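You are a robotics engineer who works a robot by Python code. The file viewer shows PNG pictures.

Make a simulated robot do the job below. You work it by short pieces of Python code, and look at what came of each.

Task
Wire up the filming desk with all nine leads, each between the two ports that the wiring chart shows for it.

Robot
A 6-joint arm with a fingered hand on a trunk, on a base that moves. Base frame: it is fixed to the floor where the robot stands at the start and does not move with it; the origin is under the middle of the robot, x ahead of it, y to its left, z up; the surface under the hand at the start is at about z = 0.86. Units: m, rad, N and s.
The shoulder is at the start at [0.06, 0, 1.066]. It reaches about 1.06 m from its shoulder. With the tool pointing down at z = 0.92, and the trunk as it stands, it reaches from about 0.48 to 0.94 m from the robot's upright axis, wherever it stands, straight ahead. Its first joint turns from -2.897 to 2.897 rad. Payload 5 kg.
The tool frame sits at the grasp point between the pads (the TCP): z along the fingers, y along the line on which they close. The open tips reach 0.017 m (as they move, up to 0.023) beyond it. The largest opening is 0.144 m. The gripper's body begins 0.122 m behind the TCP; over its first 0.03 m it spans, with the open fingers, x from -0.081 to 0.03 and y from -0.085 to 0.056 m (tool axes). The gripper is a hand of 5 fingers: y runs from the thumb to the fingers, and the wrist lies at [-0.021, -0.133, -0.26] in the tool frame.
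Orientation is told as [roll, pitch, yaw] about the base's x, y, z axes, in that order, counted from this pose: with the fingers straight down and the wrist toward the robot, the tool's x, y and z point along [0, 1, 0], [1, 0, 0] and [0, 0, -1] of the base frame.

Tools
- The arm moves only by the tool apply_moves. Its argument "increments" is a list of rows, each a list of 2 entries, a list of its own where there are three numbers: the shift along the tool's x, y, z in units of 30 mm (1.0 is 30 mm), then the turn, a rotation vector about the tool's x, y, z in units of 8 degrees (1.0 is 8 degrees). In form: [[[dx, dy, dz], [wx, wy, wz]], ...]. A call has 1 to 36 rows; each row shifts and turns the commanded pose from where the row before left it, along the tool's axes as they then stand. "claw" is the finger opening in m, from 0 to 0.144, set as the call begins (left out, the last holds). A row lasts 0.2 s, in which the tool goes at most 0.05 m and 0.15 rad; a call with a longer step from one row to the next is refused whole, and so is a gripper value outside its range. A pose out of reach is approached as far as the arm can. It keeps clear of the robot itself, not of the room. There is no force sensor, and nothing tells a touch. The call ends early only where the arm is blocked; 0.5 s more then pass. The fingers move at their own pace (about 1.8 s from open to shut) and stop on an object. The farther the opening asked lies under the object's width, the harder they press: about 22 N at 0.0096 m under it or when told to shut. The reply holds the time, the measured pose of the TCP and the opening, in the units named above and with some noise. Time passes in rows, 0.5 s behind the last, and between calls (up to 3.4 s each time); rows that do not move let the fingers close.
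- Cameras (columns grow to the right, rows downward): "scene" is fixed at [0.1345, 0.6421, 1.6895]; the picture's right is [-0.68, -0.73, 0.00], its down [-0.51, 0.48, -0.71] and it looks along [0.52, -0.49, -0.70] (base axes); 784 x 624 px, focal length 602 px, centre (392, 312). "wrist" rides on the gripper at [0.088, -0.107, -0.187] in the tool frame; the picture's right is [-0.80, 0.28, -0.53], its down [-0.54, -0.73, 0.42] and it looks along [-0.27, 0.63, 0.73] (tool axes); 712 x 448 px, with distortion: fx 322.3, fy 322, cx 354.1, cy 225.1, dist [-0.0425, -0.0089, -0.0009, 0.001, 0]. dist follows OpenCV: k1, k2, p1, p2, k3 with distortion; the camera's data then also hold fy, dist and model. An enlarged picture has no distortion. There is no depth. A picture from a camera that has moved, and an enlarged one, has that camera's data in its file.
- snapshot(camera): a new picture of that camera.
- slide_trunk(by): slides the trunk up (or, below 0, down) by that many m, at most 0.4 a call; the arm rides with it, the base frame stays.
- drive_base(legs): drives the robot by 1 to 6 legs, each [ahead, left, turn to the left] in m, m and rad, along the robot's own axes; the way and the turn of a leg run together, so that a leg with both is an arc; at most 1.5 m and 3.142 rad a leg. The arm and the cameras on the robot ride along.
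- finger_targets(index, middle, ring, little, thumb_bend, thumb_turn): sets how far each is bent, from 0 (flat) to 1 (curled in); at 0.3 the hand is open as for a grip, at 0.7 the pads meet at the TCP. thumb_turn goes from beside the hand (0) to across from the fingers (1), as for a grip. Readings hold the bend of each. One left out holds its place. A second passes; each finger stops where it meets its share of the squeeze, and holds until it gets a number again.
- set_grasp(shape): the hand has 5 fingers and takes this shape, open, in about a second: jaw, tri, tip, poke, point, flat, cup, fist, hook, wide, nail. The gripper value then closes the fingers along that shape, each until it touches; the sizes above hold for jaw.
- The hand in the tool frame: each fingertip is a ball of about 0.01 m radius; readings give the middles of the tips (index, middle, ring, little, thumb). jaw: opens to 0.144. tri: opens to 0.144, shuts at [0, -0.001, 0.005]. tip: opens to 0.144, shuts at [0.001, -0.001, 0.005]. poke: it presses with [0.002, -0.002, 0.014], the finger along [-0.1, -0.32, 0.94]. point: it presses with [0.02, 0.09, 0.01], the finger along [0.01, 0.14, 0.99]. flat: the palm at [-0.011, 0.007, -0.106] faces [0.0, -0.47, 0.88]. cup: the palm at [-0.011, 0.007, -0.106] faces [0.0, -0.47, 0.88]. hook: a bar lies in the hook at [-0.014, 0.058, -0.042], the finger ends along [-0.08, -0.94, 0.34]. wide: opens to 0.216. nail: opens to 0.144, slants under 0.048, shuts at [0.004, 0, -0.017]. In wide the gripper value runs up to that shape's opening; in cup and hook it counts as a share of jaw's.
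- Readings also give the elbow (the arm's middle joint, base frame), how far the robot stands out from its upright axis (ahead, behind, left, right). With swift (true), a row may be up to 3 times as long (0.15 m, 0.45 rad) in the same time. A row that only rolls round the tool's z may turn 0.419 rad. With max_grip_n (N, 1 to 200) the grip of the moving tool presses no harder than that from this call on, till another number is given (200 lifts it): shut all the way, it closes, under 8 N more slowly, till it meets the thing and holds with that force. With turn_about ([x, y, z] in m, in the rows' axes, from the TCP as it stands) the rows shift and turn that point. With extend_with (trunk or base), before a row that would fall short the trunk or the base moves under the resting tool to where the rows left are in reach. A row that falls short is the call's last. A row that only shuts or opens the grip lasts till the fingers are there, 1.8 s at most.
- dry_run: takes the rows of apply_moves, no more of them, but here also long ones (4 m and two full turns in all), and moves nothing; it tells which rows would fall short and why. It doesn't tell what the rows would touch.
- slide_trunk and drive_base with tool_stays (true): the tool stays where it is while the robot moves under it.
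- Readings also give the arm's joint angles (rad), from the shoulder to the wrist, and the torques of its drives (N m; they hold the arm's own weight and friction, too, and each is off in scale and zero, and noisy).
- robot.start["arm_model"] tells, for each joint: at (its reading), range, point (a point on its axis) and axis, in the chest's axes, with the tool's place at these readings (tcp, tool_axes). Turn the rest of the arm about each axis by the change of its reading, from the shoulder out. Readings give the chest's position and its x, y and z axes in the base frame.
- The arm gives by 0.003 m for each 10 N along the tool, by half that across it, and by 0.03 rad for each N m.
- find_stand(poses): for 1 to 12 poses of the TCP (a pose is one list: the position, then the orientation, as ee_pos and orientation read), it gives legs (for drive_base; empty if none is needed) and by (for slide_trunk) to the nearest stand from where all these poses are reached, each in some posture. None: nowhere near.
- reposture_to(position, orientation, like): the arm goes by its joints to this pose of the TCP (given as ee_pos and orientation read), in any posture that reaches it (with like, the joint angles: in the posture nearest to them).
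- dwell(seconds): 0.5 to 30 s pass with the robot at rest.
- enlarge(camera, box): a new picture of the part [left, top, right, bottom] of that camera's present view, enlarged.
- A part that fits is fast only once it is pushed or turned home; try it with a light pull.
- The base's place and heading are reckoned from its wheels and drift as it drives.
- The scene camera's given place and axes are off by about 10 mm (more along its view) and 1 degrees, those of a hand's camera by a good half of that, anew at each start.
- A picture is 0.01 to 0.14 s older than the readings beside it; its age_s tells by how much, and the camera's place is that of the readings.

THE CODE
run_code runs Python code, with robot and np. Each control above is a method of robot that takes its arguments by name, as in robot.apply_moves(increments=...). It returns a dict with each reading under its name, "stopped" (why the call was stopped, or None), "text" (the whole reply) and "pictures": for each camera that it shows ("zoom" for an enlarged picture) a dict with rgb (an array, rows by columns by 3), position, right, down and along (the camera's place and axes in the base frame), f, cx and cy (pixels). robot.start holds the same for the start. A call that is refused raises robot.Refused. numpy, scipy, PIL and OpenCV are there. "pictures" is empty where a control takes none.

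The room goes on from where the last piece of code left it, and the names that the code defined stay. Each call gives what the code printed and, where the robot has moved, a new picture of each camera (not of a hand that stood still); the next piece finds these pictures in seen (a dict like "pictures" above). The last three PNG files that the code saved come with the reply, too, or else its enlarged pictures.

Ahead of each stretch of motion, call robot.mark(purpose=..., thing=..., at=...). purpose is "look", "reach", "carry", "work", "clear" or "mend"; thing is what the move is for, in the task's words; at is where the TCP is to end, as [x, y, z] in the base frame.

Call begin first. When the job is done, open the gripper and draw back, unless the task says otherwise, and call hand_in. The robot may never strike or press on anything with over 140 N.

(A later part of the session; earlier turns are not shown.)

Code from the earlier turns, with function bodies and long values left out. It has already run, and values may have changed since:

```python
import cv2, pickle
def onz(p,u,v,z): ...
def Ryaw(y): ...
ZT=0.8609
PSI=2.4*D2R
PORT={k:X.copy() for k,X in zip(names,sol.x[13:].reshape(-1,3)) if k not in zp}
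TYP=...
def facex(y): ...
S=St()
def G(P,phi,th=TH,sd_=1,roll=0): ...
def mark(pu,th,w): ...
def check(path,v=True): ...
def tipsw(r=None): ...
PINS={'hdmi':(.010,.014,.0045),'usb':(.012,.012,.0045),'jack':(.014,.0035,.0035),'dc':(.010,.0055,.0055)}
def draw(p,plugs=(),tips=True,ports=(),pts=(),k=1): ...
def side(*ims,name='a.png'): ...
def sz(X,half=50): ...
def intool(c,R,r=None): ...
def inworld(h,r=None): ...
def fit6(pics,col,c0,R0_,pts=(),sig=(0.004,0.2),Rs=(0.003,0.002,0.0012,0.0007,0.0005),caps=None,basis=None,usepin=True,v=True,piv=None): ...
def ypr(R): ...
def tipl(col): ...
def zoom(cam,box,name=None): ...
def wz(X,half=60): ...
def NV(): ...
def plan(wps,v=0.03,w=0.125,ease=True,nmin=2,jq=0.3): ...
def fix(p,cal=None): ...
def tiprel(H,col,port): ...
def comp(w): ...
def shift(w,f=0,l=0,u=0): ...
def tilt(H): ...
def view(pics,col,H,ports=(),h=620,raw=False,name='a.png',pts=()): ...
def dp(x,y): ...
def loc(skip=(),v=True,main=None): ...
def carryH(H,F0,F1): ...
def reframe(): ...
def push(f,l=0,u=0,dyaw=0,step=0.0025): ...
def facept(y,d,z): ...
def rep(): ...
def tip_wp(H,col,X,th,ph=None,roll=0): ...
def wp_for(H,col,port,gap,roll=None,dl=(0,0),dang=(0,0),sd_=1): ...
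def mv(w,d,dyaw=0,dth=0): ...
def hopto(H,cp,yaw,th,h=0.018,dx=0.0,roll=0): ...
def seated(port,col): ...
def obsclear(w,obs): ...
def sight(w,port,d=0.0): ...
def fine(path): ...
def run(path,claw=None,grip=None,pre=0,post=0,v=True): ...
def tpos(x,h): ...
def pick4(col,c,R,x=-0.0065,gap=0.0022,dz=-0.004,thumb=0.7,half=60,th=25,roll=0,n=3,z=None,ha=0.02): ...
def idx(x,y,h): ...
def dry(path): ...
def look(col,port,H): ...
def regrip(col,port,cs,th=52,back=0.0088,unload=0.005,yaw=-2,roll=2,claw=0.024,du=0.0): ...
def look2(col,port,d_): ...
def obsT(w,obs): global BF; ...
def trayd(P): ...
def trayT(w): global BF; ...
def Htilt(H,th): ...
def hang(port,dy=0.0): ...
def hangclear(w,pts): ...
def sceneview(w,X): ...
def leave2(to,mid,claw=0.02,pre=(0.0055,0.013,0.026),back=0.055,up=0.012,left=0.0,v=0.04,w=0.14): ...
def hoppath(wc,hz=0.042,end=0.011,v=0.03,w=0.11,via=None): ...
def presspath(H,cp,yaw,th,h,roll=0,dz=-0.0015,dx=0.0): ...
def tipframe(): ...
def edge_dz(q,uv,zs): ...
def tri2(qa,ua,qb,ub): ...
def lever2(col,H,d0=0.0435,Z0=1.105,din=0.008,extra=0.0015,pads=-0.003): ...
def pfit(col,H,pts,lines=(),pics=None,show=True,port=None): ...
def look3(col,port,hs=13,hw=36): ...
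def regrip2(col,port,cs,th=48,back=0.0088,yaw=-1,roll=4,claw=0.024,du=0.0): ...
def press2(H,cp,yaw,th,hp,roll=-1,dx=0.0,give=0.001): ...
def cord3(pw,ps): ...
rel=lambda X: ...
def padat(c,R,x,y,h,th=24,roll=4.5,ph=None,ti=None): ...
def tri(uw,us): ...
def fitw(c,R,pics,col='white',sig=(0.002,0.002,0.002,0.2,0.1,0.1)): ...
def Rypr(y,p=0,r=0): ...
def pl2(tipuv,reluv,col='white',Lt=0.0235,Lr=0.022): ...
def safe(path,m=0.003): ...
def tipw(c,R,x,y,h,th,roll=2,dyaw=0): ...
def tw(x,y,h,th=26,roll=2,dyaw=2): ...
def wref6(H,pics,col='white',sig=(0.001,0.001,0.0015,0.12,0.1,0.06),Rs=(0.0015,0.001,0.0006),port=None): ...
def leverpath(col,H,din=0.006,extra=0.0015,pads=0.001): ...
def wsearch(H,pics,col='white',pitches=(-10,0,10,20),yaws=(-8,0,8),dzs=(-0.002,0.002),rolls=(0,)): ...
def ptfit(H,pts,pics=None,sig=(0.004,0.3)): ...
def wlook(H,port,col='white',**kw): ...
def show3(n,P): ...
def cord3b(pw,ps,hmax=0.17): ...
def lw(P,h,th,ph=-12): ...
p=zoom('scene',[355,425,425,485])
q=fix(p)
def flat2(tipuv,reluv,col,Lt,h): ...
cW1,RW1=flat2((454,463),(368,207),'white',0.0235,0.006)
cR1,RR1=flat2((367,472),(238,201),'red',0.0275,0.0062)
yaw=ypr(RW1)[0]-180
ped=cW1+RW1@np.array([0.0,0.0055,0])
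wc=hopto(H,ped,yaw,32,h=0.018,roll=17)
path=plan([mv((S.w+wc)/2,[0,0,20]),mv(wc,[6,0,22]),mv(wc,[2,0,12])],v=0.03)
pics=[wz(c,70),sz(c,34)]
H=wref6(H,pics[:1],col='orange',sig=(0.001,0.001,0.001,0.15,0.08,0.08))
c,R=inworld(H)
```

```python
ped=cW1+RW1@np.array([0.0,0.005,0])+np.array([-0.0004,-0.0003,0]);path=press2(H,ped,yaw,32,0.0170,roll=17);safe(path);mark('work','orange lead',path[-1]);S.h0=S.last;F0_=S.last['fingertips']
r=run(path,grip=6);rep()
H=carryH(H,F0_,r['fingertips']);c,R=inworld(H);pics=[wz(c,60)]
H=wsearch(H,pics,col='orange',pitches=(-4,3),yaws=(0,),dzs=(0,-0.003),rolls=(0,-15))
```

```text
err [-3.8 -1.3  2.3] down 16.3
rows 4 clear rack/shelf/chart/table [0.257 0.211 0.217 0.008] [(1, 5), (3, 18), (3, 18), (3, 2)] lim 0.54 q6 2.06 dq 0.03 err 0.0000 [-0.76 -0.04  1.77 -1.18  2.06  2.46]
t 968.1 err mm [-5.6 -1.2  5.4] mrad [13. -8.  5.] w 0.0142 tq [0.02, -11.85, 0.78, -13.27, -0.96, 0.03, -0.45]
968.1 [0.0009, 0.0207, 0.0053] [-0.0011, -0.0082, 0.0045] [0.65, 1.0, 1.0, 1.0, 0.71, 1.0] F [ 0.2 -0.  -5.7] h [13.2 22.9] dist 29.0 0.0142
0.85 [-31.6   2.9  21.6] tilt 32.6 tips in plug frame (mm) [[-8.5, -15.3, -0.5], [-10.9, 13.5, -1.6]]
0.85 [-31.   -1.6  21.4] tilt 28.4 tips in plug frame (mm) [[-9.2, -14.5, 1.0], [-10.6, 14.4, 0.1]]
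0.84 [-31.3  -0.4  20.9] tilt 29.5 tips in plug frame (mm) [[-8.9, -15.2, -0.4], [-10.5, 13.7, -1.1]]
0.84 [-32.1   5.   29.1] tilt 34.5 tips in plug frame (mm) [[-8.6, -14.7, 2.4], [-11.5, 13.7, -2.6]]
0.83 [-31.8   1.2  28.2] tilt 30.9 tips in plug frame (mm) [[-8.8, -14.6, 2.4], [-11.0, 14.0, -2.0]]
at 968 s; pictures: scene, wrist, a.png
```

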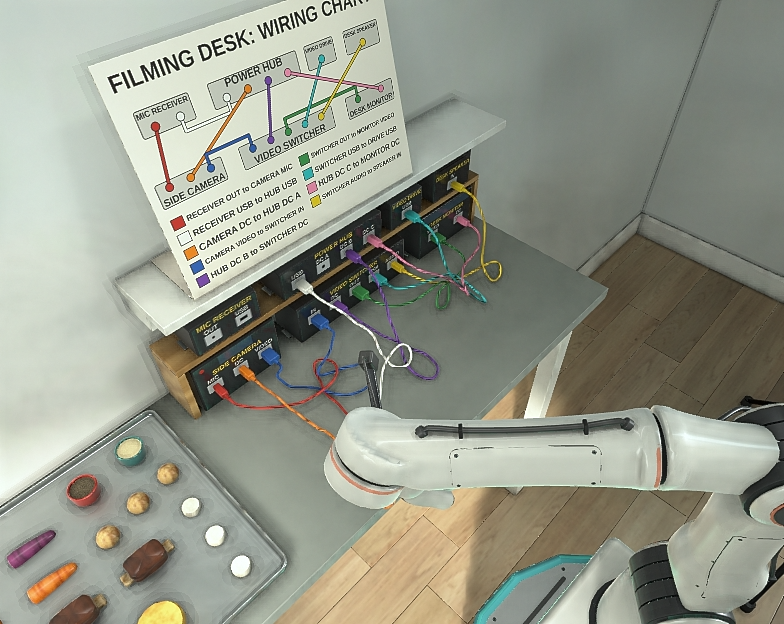

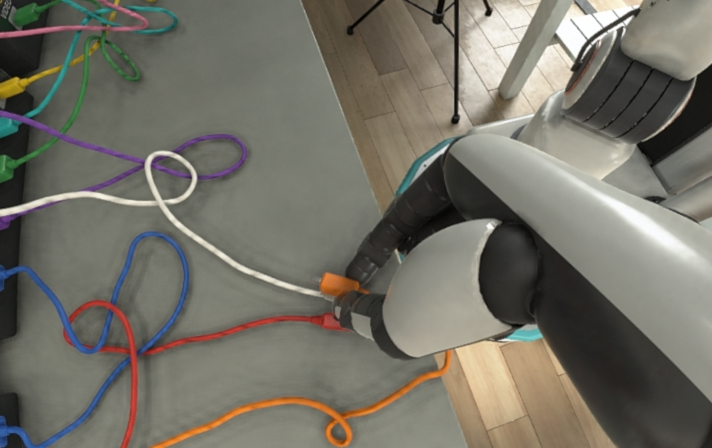

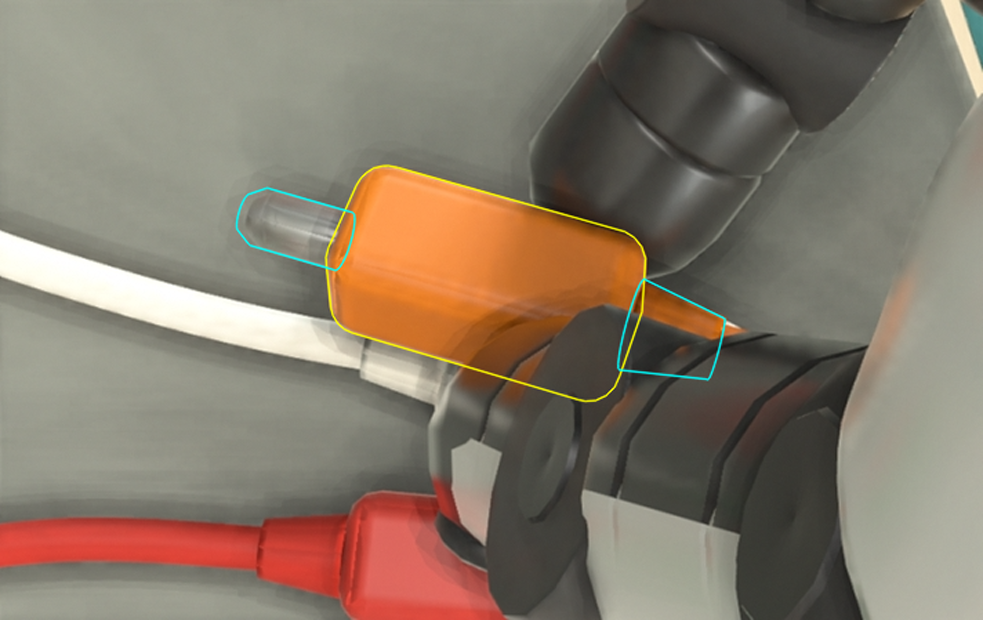

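```python
w0=S.w.copy();F0_=S.last['fingertips'];mark('carry','orange lead',mv(w0,[8,0,30]));run([mv(w0,[0,0,4]),mv(w0,[0,0,10])],v=False);r=run([mv(w0,[0,0,16]),mv(w0,[8,0,32])],grip=20);rep()
H=carryH(H,F0_,r['fingertips']);c,R=inworld(H);pics=[wz(c,60)]
H=wsearch(H,pics,col='orange',pitches=(-6,0,6),yaws=(0,5),dzs=(0,));reframe();print(S.w,tilt(H),S.hroll,S.roll)
for ro in(2,8):
    wl=tip_wp(H,'orange',facept(0.212,0.0435+0.016,1.105-0.010),58,roll=ro);print(wl);check([wl,shift(wl,0.024,0,0.018)])
```

```text
t 970.1 err mm [-3.1 -1.1  4.6] mrad [15. -3.  2.] w 0.0134 tq [-0.86, -13.66, 0.8, -15.83, -1.94, -0.45, -0.32]
970.1 [0.0025, 0.0189, 0.0037] [-0.0043, -0.0069, 0.003] [0.65, 1.0, 1.0, 1.0, 0.7, 1.0] F [0.9 0.8 0.3] h [47.1 53.4] dist 26.7 0.0134
0.88 [-18.9   5.2  16.6] tilt 38.5 tips in plug frame (mm) [[-9.6, -13.9, 0.8], [-10.4, 12.8, -0.6]]
0.87 [-19.1   6.6  16.8] tilt 39.7 tips in plug frame (mm) [[-9.5, -13.9, 0.8], [-10.6, 12.7, -0.7]]
0.87 [-18.8   1.2  16.2] tilt 34.7 tips in plug frame (mm) [[-9.7, -13.9, 0.9], [-10.0, 12.7, -0.3]]
0.86 [-18.1  -0.   14.9] tilt 33.7 tips in plug frame (mm) [[-9.9, -13.8, 0.6], [-9.8, 12.9, 0.0]]
0.84 [-17.7  -3.7  14.4] tilt 30.3 tips in plug frame (mm) [[-10.1, -13.8, 0.5], [-9.4, 12.9, 0.2]]
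[  0.4773   0.3172   0.9069 -18.4402  33.3263   1.      12.8188] 38.18678494638515 2 0
[ 0.6601  0.2101  1.0836  5.0441 58.      1.      2.    ]
rows 2 clear rack/shelf/chart/table [0.062 0.013 0.027 0.193] [(1, 0), (1, 0), (1, 0), (0, 13)] lim 0.82 q6 1.55 dq 0.60 err 0.0000 [-0.44  0.01  1.39 -1.35  1.57  2.12]
[ 0.66    0.2101  1.0837  7.17   58.      1.      8.    ]
rows 2 clear rack/shelf/chart/table [0.061 0.013 0.027 0.192] [(1, 0), (1, 0), (1, 1), (0, 13)] lim 0.84 q6 1.48 dq 0.67 err 0.0000 [-0.38 -0.01  1.38 -1.19  1.51  2.1 ]
at 970 s; pictures: scene, wrist, a.png
```

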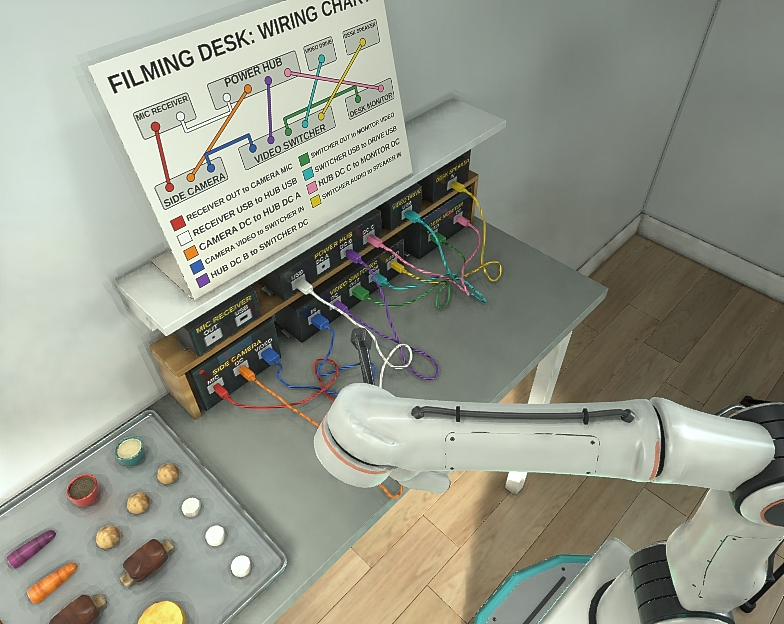

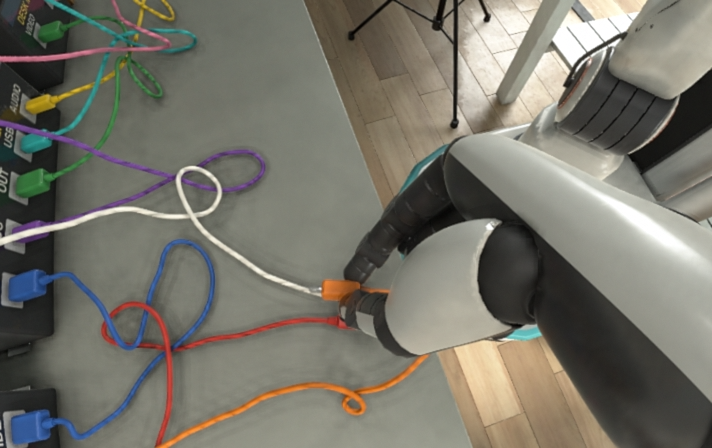

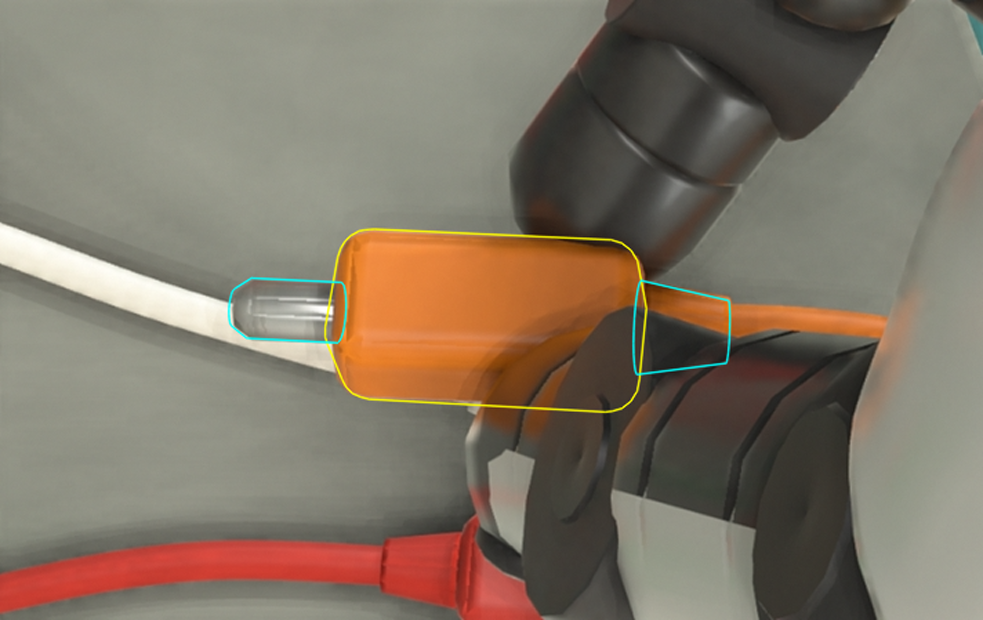

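```python
wl=tip_wp(H,'orange',facept(0.212,0.0435+0.016,1.105-0.010),55,roll=5)
path=plan([G([0.505,0.310,0.975],-14,36,1,11),G([0.585,0.262,1.055],-3,45,1,8),wl],v=0.035);safe(path,0.005);assert dry(path);mark('carry','orange lead',wl);r=run(path);rep()
loc();c,R=inworld(H);pics=[wz(c,60),sz(c,30)];H=wsearch(H,pics[:1],col='orange',pitches=(-6,0,6),yaws=(0,),dzs=(0,));view(pics,'orange',H)
```

```text
rows 11 clear rack/shelf/chart/table [0.08  0.04  0.056 0.056] [(10, 0), (10, 0), (10, 1), (0, 2)] lim 0.58 q6 1.58 dq 0.15 err 0.0000 [-0.43 -0.05  1.45 -1.27  1.58  2.08]
dry: every row is in reach
t 973.0 err mm [-3.9 -1.9  2.3] mrad [13. -4.  8.] w 0.0127 tq [-0.77, -15.62, 0.81, -17.78, -2.98, -1.86, -0.37]
973.0 [0.0023, 0.0198, 0.0041] [-0.0025, -0.0064, 0.003] [0.65, 1.0, 1.0, 1.0, 0.7, 1.0] F [4.6 0.6 4.8] h [224.3 228.9] dist 26.7 0.0127
loc d [ 0.9 -1.7  0.2] [-1. -1. -3.] +- [1.  1.  1.3] {'hub_usb': 0.03, 'hub_a': 0.02}
0.91 [ -2.5 -17.8  14.2] tilt 36.7 tips in plug frame (mm) [[-9.3, -14.0, 2.2], [-10.9, 12.6, 1.0]]
0.88 [ -1.7 -22.   13.6] tilt 32.6 tips in plug frame (mm) [[-9.5, -14.0, 2.3], [-10.3, 12.6, 1.3]]
0.87 [ -3.3 -13.9  15.1] tilt 40.5 tips in plug frame (mm) [[-9.3, -14.1, 2.2], [-11.6, 12.4, 0.4]]
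at 973 s; pictures: scene, wrist, a.png
```

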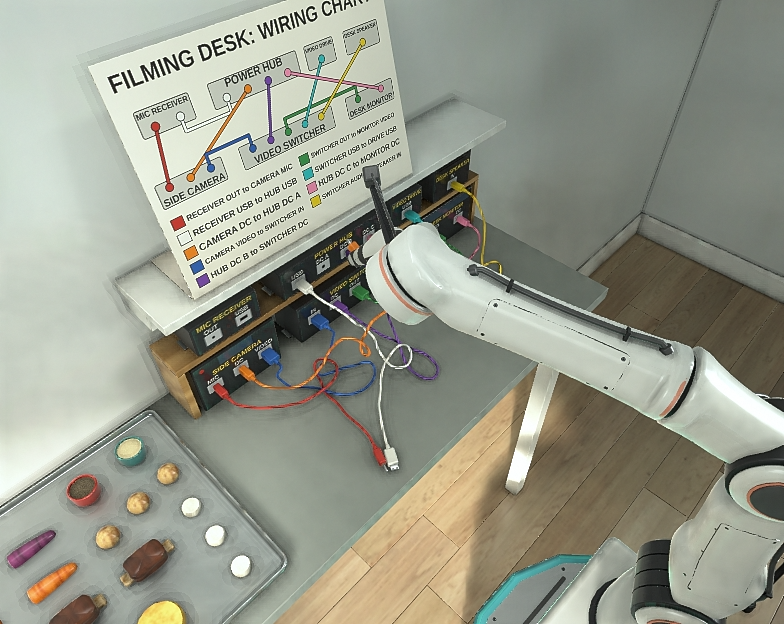

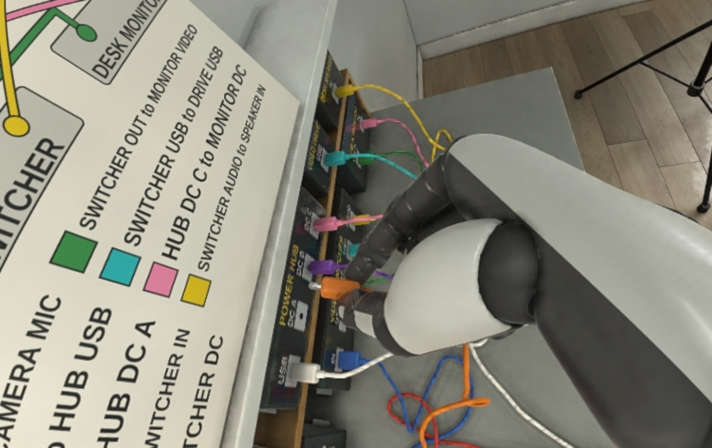

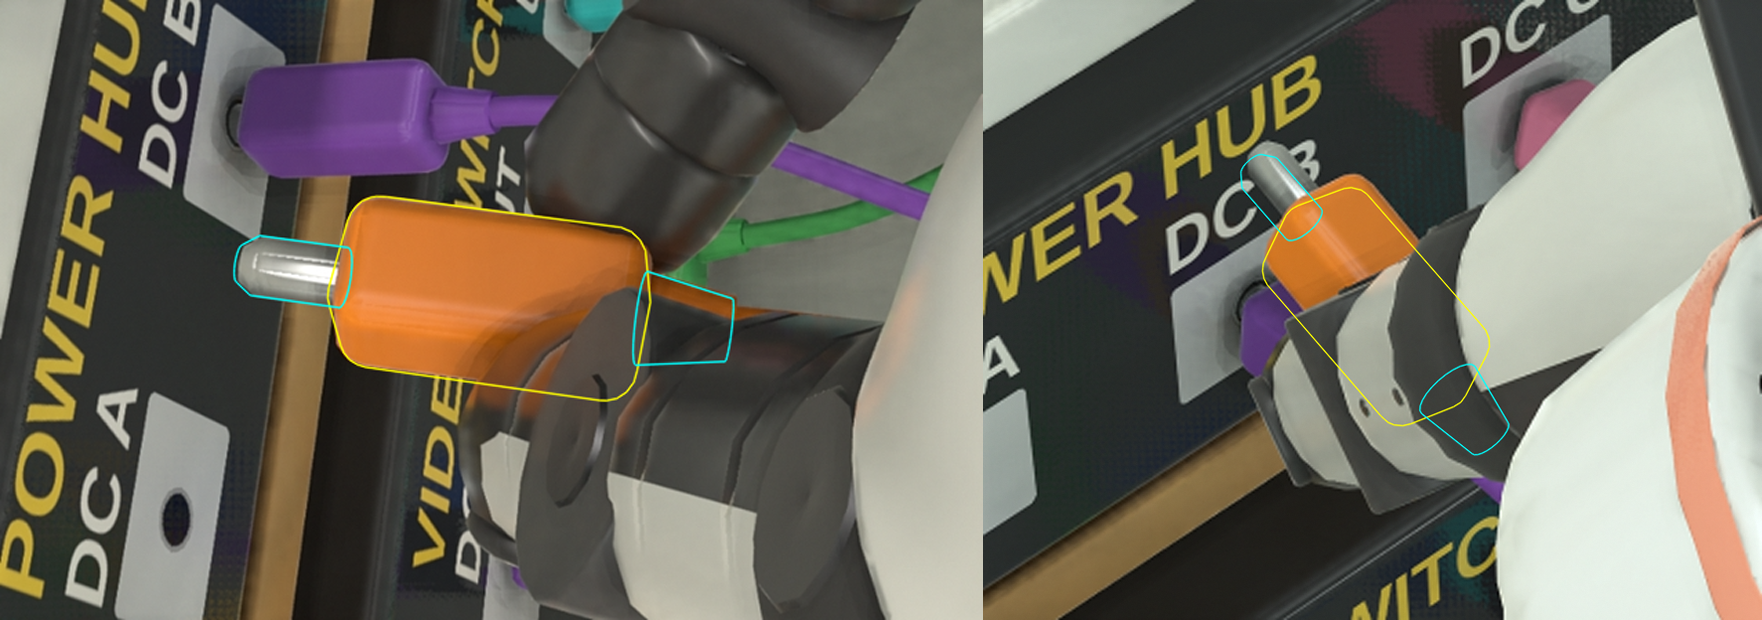

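```python
H=wref6(H,pics,col='orange',sig=(0.001,0.001,0.002,0.1,0.08,0.06));c,R=inworld(H);print('tip',c+R@tipl('orange'))
def lever2path(col,H,d0=0.0435,Z0=1.105,din=0.007,extra=0.0015,pads=-0.002):
    c,R=inworld(H);t=c+R@tipl(col);pn=tipsw()[[0,4]].mean(0);L=np.linalg.norm(t-pn);reach=(t-pn)@NV();pl=PINS[TYP[col]][0]
    f=(facex(t[1])-t[0])*np.cos(PSI)-d0+din;back=max(0,din+L-reach-(pl-0.004));up=Z0-PINS[TYP[col]][2]/2+pads+extra-pn[2]
    wa=shift(S.w,f);print('in %.1f back %.1f up %.1f'%(1000*f,1000*back,1000*up))
    return [shift(S.w,f*0.45,0,-0.001),shift(S.w,f*0.85,0,-0.001),shift(wa,0,0,0.002)]+[shift(wa,-back*(1-(1-k)**2),0,up*k) for k in(0.35,0.6,0.82,0.95,1)]
path=safe(lever2path('orange',H,pads=-0.0005));mark('work','orange lead',path[-1]);S.h0=S.last;F0_=S.last['fingertips'];r=run(path,grip=14);rep()
H=Htilt(carryH(H,F0_,r['fingertips']),54);loc(v=False);c,R=inworld(H);pics=[wz(c,60),sz(c,30)];H=wsearch(H,pics,col='orange',pitches=(-10,0,10),yaws=(0,),dzs=(0,))
```

```text
fit d [ 0.2  0.  -0.1] [ 1.5  0.3 -0.6] +- [0.3 0.5 0.9] [3.4 2.2 1.4] n [92, 57, 13, 42] rms 0.12
[0.6673 0.2064 1.0898] h 228.6 [ -3.  -17.3  15.9] tilt 37.1
tips in plug frame (mm) [[-9.4, -14.1, 2.7], [-11.2, 12.5, 0.7]]
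tip [0.6902 0.2052 1.097 ]
in 25.1 back 2.2 up 15.1
rows 8 clear rack/shelf/chart/table [0.056 0.014 0.029 0.198] [(2, 0), (7, 0), (7, 1), (0, 13)] lim 0.92 q6 1.57 dq 0.05 err 0.0000 [-0.41  0.03  1.33 -1.27  1.61  2.02]
t 974.8 err mm [-1.7 -2.2  0.8] mrad [13. -4.  8.] w 0.012 tq [-0.28, -17.73, 0.46, -17.66, -2.93, -1.96, -0.32]
974.8 [0.0006, 0.0189, 0.0038] [-0.0026, -0.0054, 0.0026] [0.65, 1.0, 1.0, 1.0, 0.7, 1.0] F [-1.1  0.2  0.9] h [237.1 242.4] dist 24.5 0.012
0.68 [ 1.7 -3.8 15.9] tilt 51.1 tips in plug frame (mm) [[-11.0, -13.3, 3.4], [-11.2, 11.2, 1.9]]
0.59 [-0.7  6.7 19.5] tilt 61.4 tips in plug frame (mm) [[-10.4, -12.9, 4.1], [-12.5, 11.3, 0.9]]
0.32 [ -3.6 -14.5  17.8] tilt 39.8 tips in plug frame (mm) [[-10.3, -13.3, 4.2], [-11.7, 11.1, 2.4]]
at 976 s; pictures: scene, wrist, a.png
```

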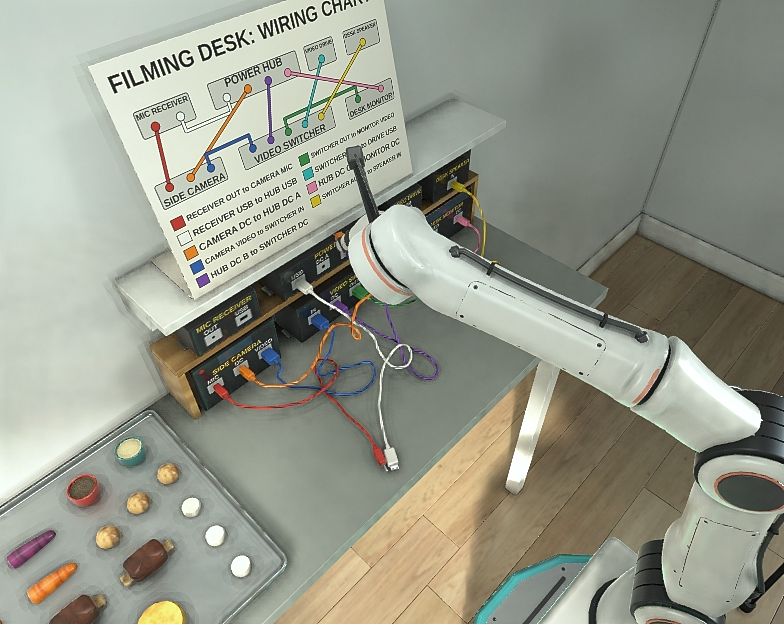

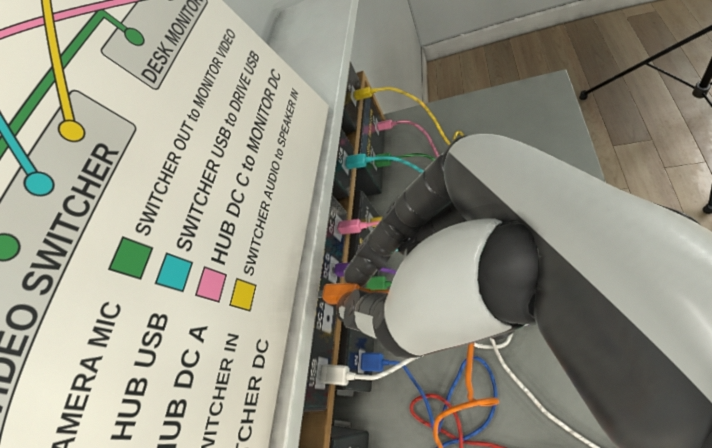

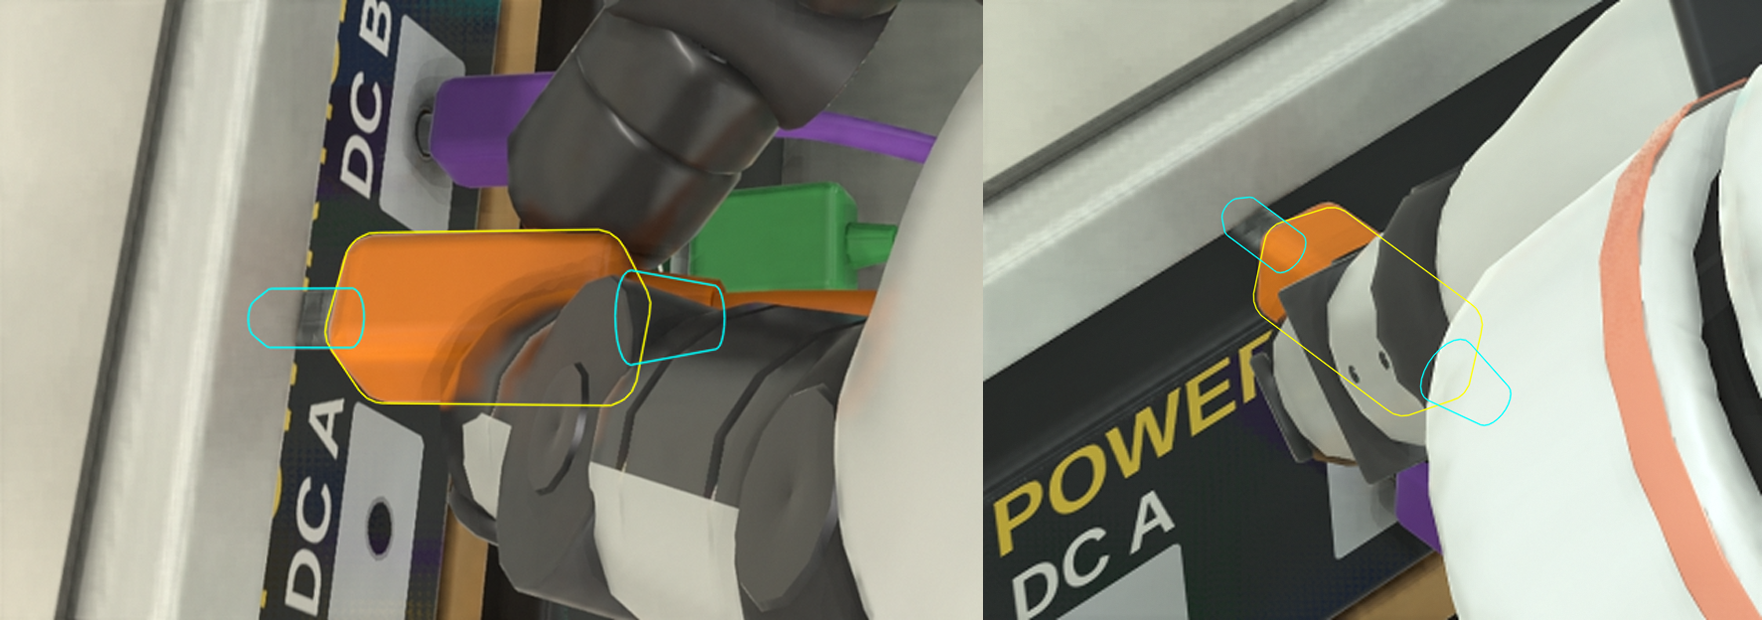

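```python
reframe();S.hroll=8
for th in(42,46,50):
    Ht=Htilt(H,th);w=wp_for(Ht,'orange','hub_a',-0.013);print(th,w.round(3),sight(w,'hub_a')[0],obsclear(w,[seated('hub_usb','white'),seated('hub_b','purple')]),end=' ');check([w])
```

```text
42 [ 0.73   0.209  1.01   2.879 42.064  1.     8.   ] -0.015 [('white', 0.0143, 5), ('purple', 0.0103, 9)] rows 1 clear rack/shelf/chart/table [0.01  0.009 0.025 0.145] [(0, 1), (0, 6), (0, 7), (0, 13)] lim 1.16 q6 1.65 dq 0.22 err 0.0000 [-0.35  0.23  1.23 -1.23  1.65  1.85]
46 [ 0.73   0.209  1.01   2.879 46.064  1.     8.   ] -0.008 [('white', 0.014, 5), ('purple', 0.008, 9)] rows 1 clear rack/shelf/chart/table [0.01  0.014 0.032 0.139] [(0, 1), (0, 6), (0, 7), (0, 13)] lim 1.03 q6 1.56 dq 0.17 err 0.0000 [-0.36  0.18  1.31 -1.23  1.56  1.97]
50 [ 0.73   0.209  1.01   2.879 50.064  1.     8.   ] -0.002 [('white', 0.0137, 5), ('purple', 0.0059, 9)] rows 1 clear rack/shelf/chart/table [0.01  0.019 0.039 0.133] [(0, 1), (0, 6), (0, 7), (0, 13)] lim 0.91 q6 1.49 dq 0.13 err 0.0000 [-0.37  0.14  1.39 -1.25  1.49  2.1 ]
at 976 s; pictures: none, as the robot has not moved
```

```python
Hs_=Htilt(H,49);ws=wp_for(Hs_,'orange','hub_a',0.016);w0=S.w.copy();F0_=S.last['fingertips']
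path=[shift(w0,-0.002,0,-0.003),shift(w0,-0.006,0,-0.012)];S.w=path[-1]
try: path+=plan([shift(w0,-0.004,0,-0.04),shift(ws,-0.004,0,0.015),ws],v=0.022)
finally: S.w=w0
safe(path);mark('carry','orange lead',ws);r=run(path,grip=24);rep()
loc(main='hub_a');H=carryH(Hs_,F0_,r['fingertips']);c,R=inworld(H);pics=[wz(c+0.008*NV(),50),sz(c+0.008*NV(),24)];H=wsearch(H,pics,col='orange',pitches=(-8,0,8),yaws=(0,),dzs=(0,));view(pics,'orange',H,['hub_a']);print(*tiprel(H,'orange','hub_a'))
```

```text
rows 8 clear rack/shelf/chart/table [0.039 0.017 0.031 0.134] [(7, 1), (0, 1), (0, 1), (7, 13)] lim 0.86 q6 1.51 dq 0.06 err 0.0000 [-0.39  0.07  1.47 -1.26  1.51  2.09]
t 978.3 err mm [-2.1 -0.3  1.5] mrad [16. -0.  6.] w 0.012 tq [0.09, -18.25, 0.9, -17.99, -2.86, -1.49, -0.38]
978.3 [0.0021, 0.0177, 0.0041] [-0.0043, -0.0054, 0.0031] [0.67, 1.0, 1.0, 1.0, 0.7, 1.0] F [-3.6 -0.1  1.4] h [149.9 151. ] dist 24.0 0.012
loc d [ 0.7 -0.5  0.7] [ 1. -1. -1.] +- [0.4 0.2 0.8] {'hub_usb': 0.02, 'hub_a': 0.0, 'hub_b': 0.01, 'hub_c': 0.01}
0.87 [7.8 6.1 4.4] tilt 55.9 tips in plug frame (mm) [[-11.6, -12.5, 3.5], [-11.8, 11.5, 2.7]]
0.84 [9.1 0.1 3.5] tilt 50.2 tips in plug frame (mm) [[-10.8, -12.7, 3.6], [-10.4, 11.3, 3.2]]
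0.27 [  4.9 -12.4   7.2] tilt 37.2 tips in plug frame (mm) [[-9.7, -12.8, 4.8], [-10.7, 11.1, 3.1]]
[-17.11   2.46  -2.42] [7.8 6.1 4.4]
at 978 s; pictures: scene, wrist, a.png
```

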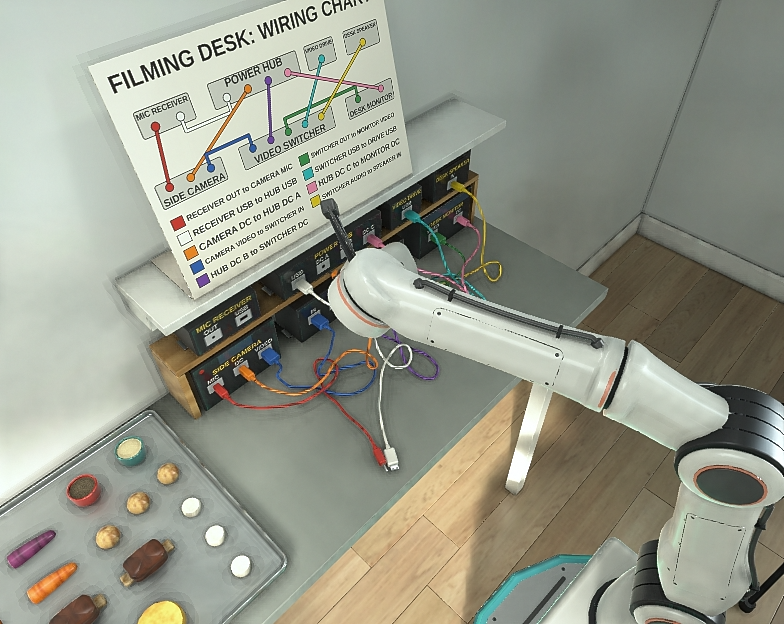

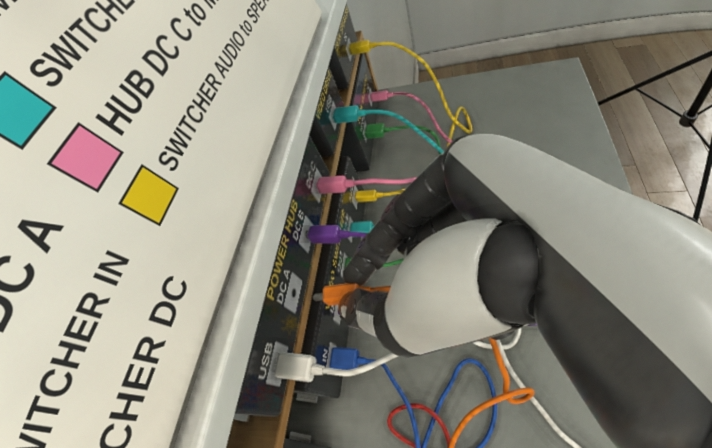

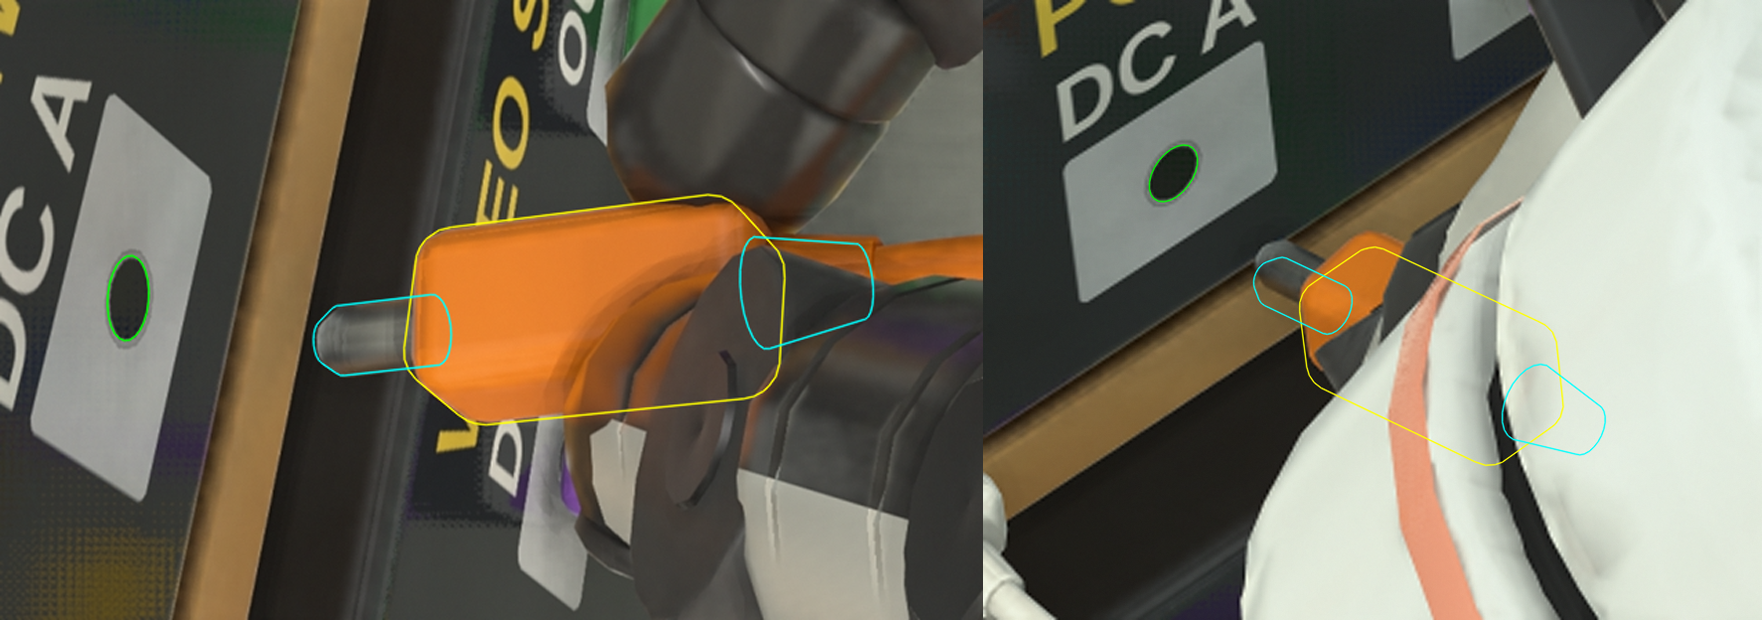

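```python
A,e_=tri((323,340),(1266,257));c,R=inworld(H);d=A-(c+R@tipl('orange'));print((1000*d).round(1),e_)
qq=fix(pics[0]);ray=(c-qq['position']);ray/=np.linalg.norm(ray);H=intool(c+ray*(d@ray),R)
H=wref6(H,pics,col='orange',sig=(0.0007,0.0007,0.001,0.1,0.08,0.05),Rs=(0.001,0.0006,0.0004),port='hub_a')
```

```text
[-2.8  1.6  5.7] 0.00719387218247075
fit d [-0.3 -0.  -0.3] [-3.   0.4 -0.7] +- [0.4 0.3 0.6] [2.8 1.4 0.8] n [84, 46, 25] rms 0.1
[0.7081 0.2119 1.0137] h 152.5 [7.1 6.5 1.3] tilt 56.2
tips in plug frame (mm) [[-8.4, -15.1, -2.4], [-8.9, 8.9, -1.9]]
tip [-19.72   4.11   2.89] [7.1 6.5 1.3]
at 978 s; pictures: a.png
```

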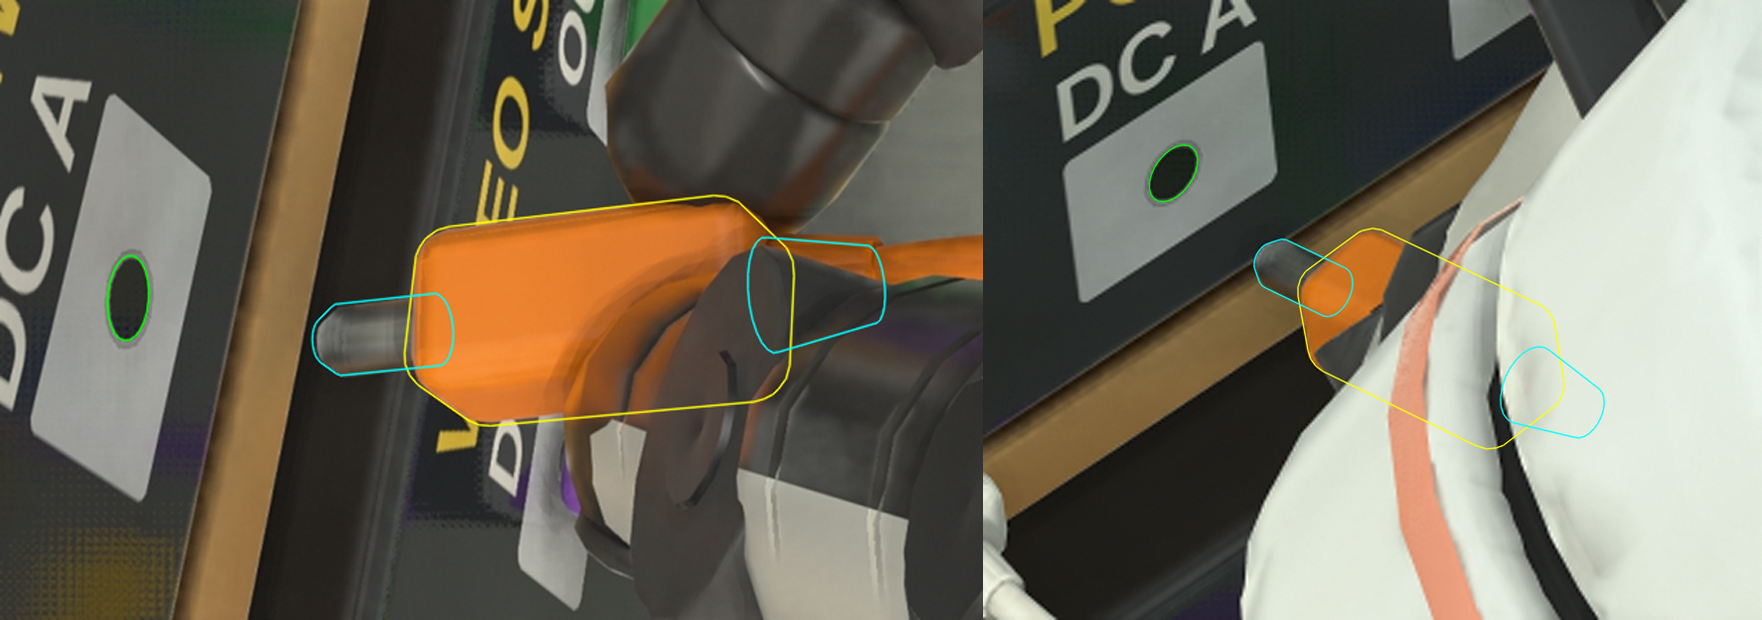

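```python
reframe();wb=comp(wp_for(H,'orange','hub_a',0.0025));print(S.w,wb,obsclear(shift(wb,0.014),[seated('hub_usb','white'),seated('hub_b','purple')]))
path=[S.w+(shift(wb,-0.005)-S.w)*0.6,shift(wb,-0.005),shift(wb,-0.002),wb];safe(path);mark('carry','orange lead',shift(wb,0.0125));run(path);h1=S.last
loc(main='hub_a');X=PORT['hub_a']-0.010*NV();pics=[wz(X,40),sz(X,19)]
H=wref6(H,pics,col='orange',sig=(0.001,0.001,0.0015,0.1,0.08,0.06),Rs=(0.002,0.001,0.0006,0.0004),port='hub_a')
```

```text
[ 0.701   0.2085  1.0102  7.8045 49.1192  1.      1.6978] [ 0.7179  0.208   1.0033  3.454  55.8432  1.      7.0728] [('white', 0.0097, 5), ('purple', 0.0024, 9)]
rows 4 clear rack/shelf/chart/table [0.022 0.033 0.053 0.116] [(3, 1), (3, 6), (3, 6), (1, 13)] lim 0.69 q6 1.42 dq 0.14 err 0.0000 [-0.38  0.09  1.5  -1.23  1.42  2.31]
t 979.5 err mm [-1.1 -1.5  2.1] mrad [13. -4.  8.] w 0.012 tq [-0.52, -19.38, 0.75, -17.77, -2.87, -1.47, -0.26]
loc d [0.5 0.1 0.6] [3. 5. 0.] +- [0.2 0.1 0.3] {'hub_usb': 0.08, 'hub_a': 0.01, 'sw_in': 0.05, 'hub_b': 0.02, 'hub_c': 0.04}
fit d [-0.1 -0.1 -0. ] [-1.8  1.   0.3] +- [0.4 0.3 0.8] [3.5 1.5 0.8] n [65, 45, 39] rms 0.08
[0.7258 0.2098 1.0086] h 147.3 [3. 1. 5.] tilt 56.8
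tips in plug frame (mm) [[-8.3, -14.9, -3.0], [-8.7, 9.4, -0.8]]
tip [-1.9  -0.45  0.06] [3. 1. 5.]
at 980 s; pictures: scene, wrist, a.png
```

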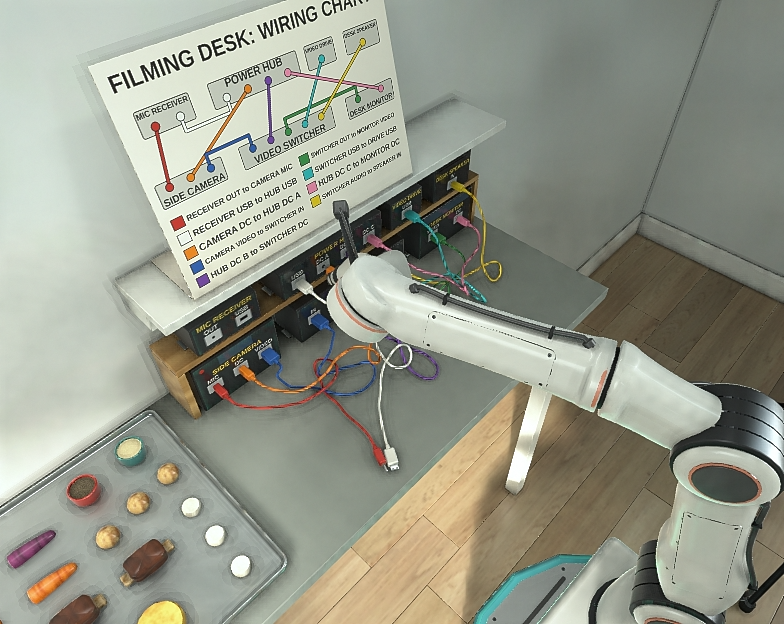

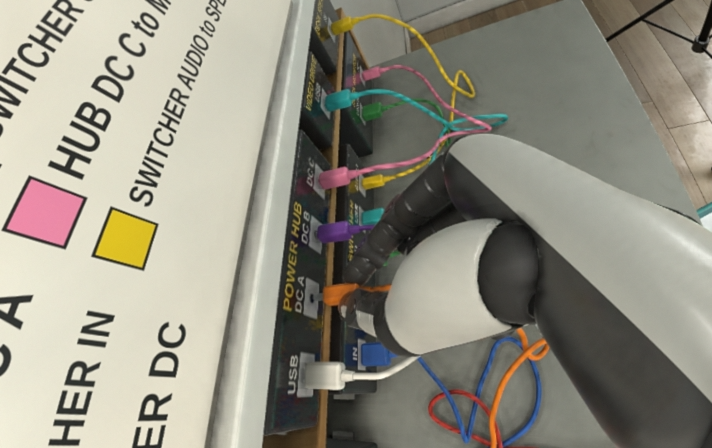

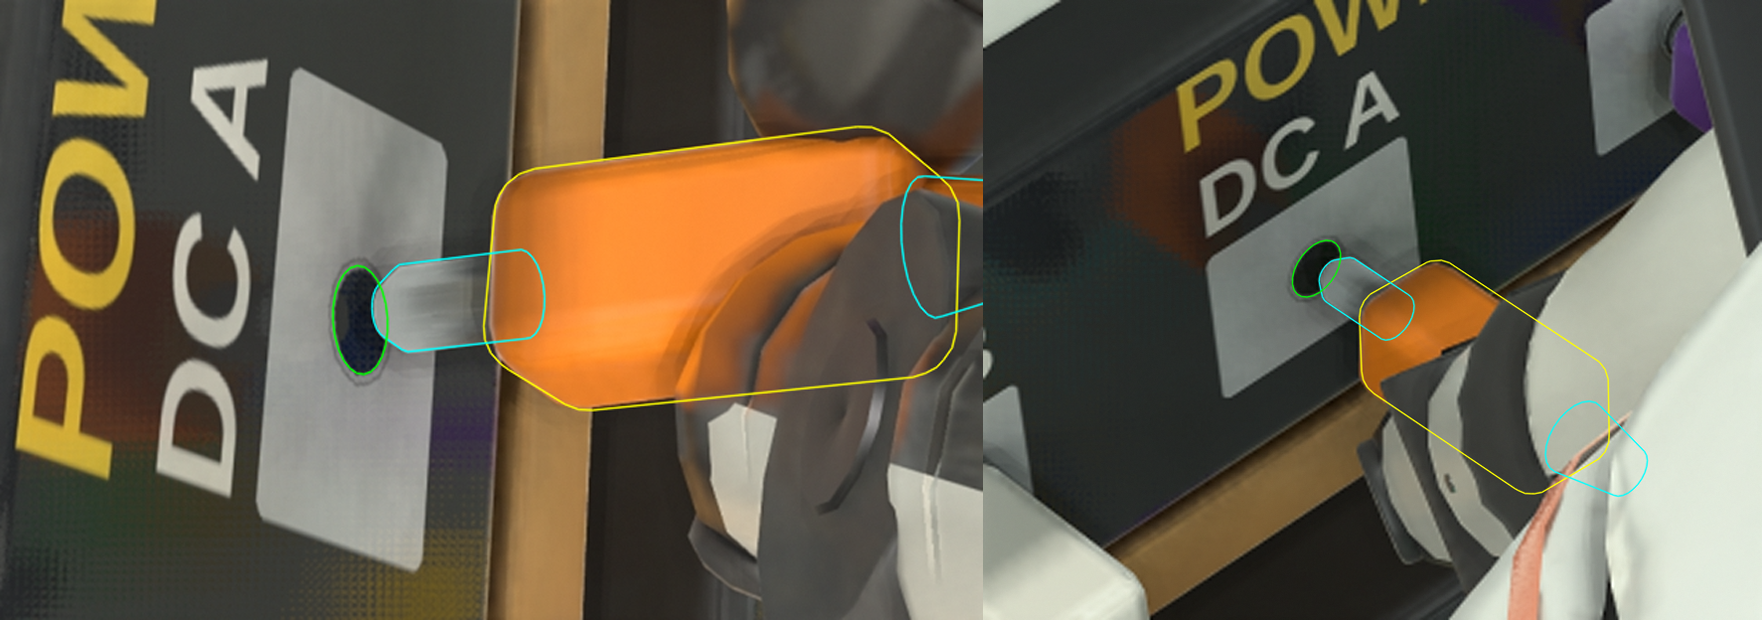

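```python
mark('work','orange lead',shift(S.w,0.012));push(0.0065,0.0003,0,step=0.002);H=wlook(H,'hub_a','orange')
```

```text
t 980.7 err mm [-2.3 -0.7  1.7] mrad [12. -1.  9.] w 0.0121 tq [-0.04, -19.57, 0.93, -18.38, -2.98, -2.13, -0.31]
force F,L,U [2.9 0.3 0.4] [ 0.6 -0.5  0.2  0.   0.1 -0.1 -0.1]
tips in plug frame (mm) [[-7.9, -14.7, -2.8], [-9.1, 9.2, -3.0]]
tip [ 1.99 -0.16 -0.11] [2.6 0.5 5.2] tilt 56.1
at 981 s; pictures: scene, wrist, a.png
```

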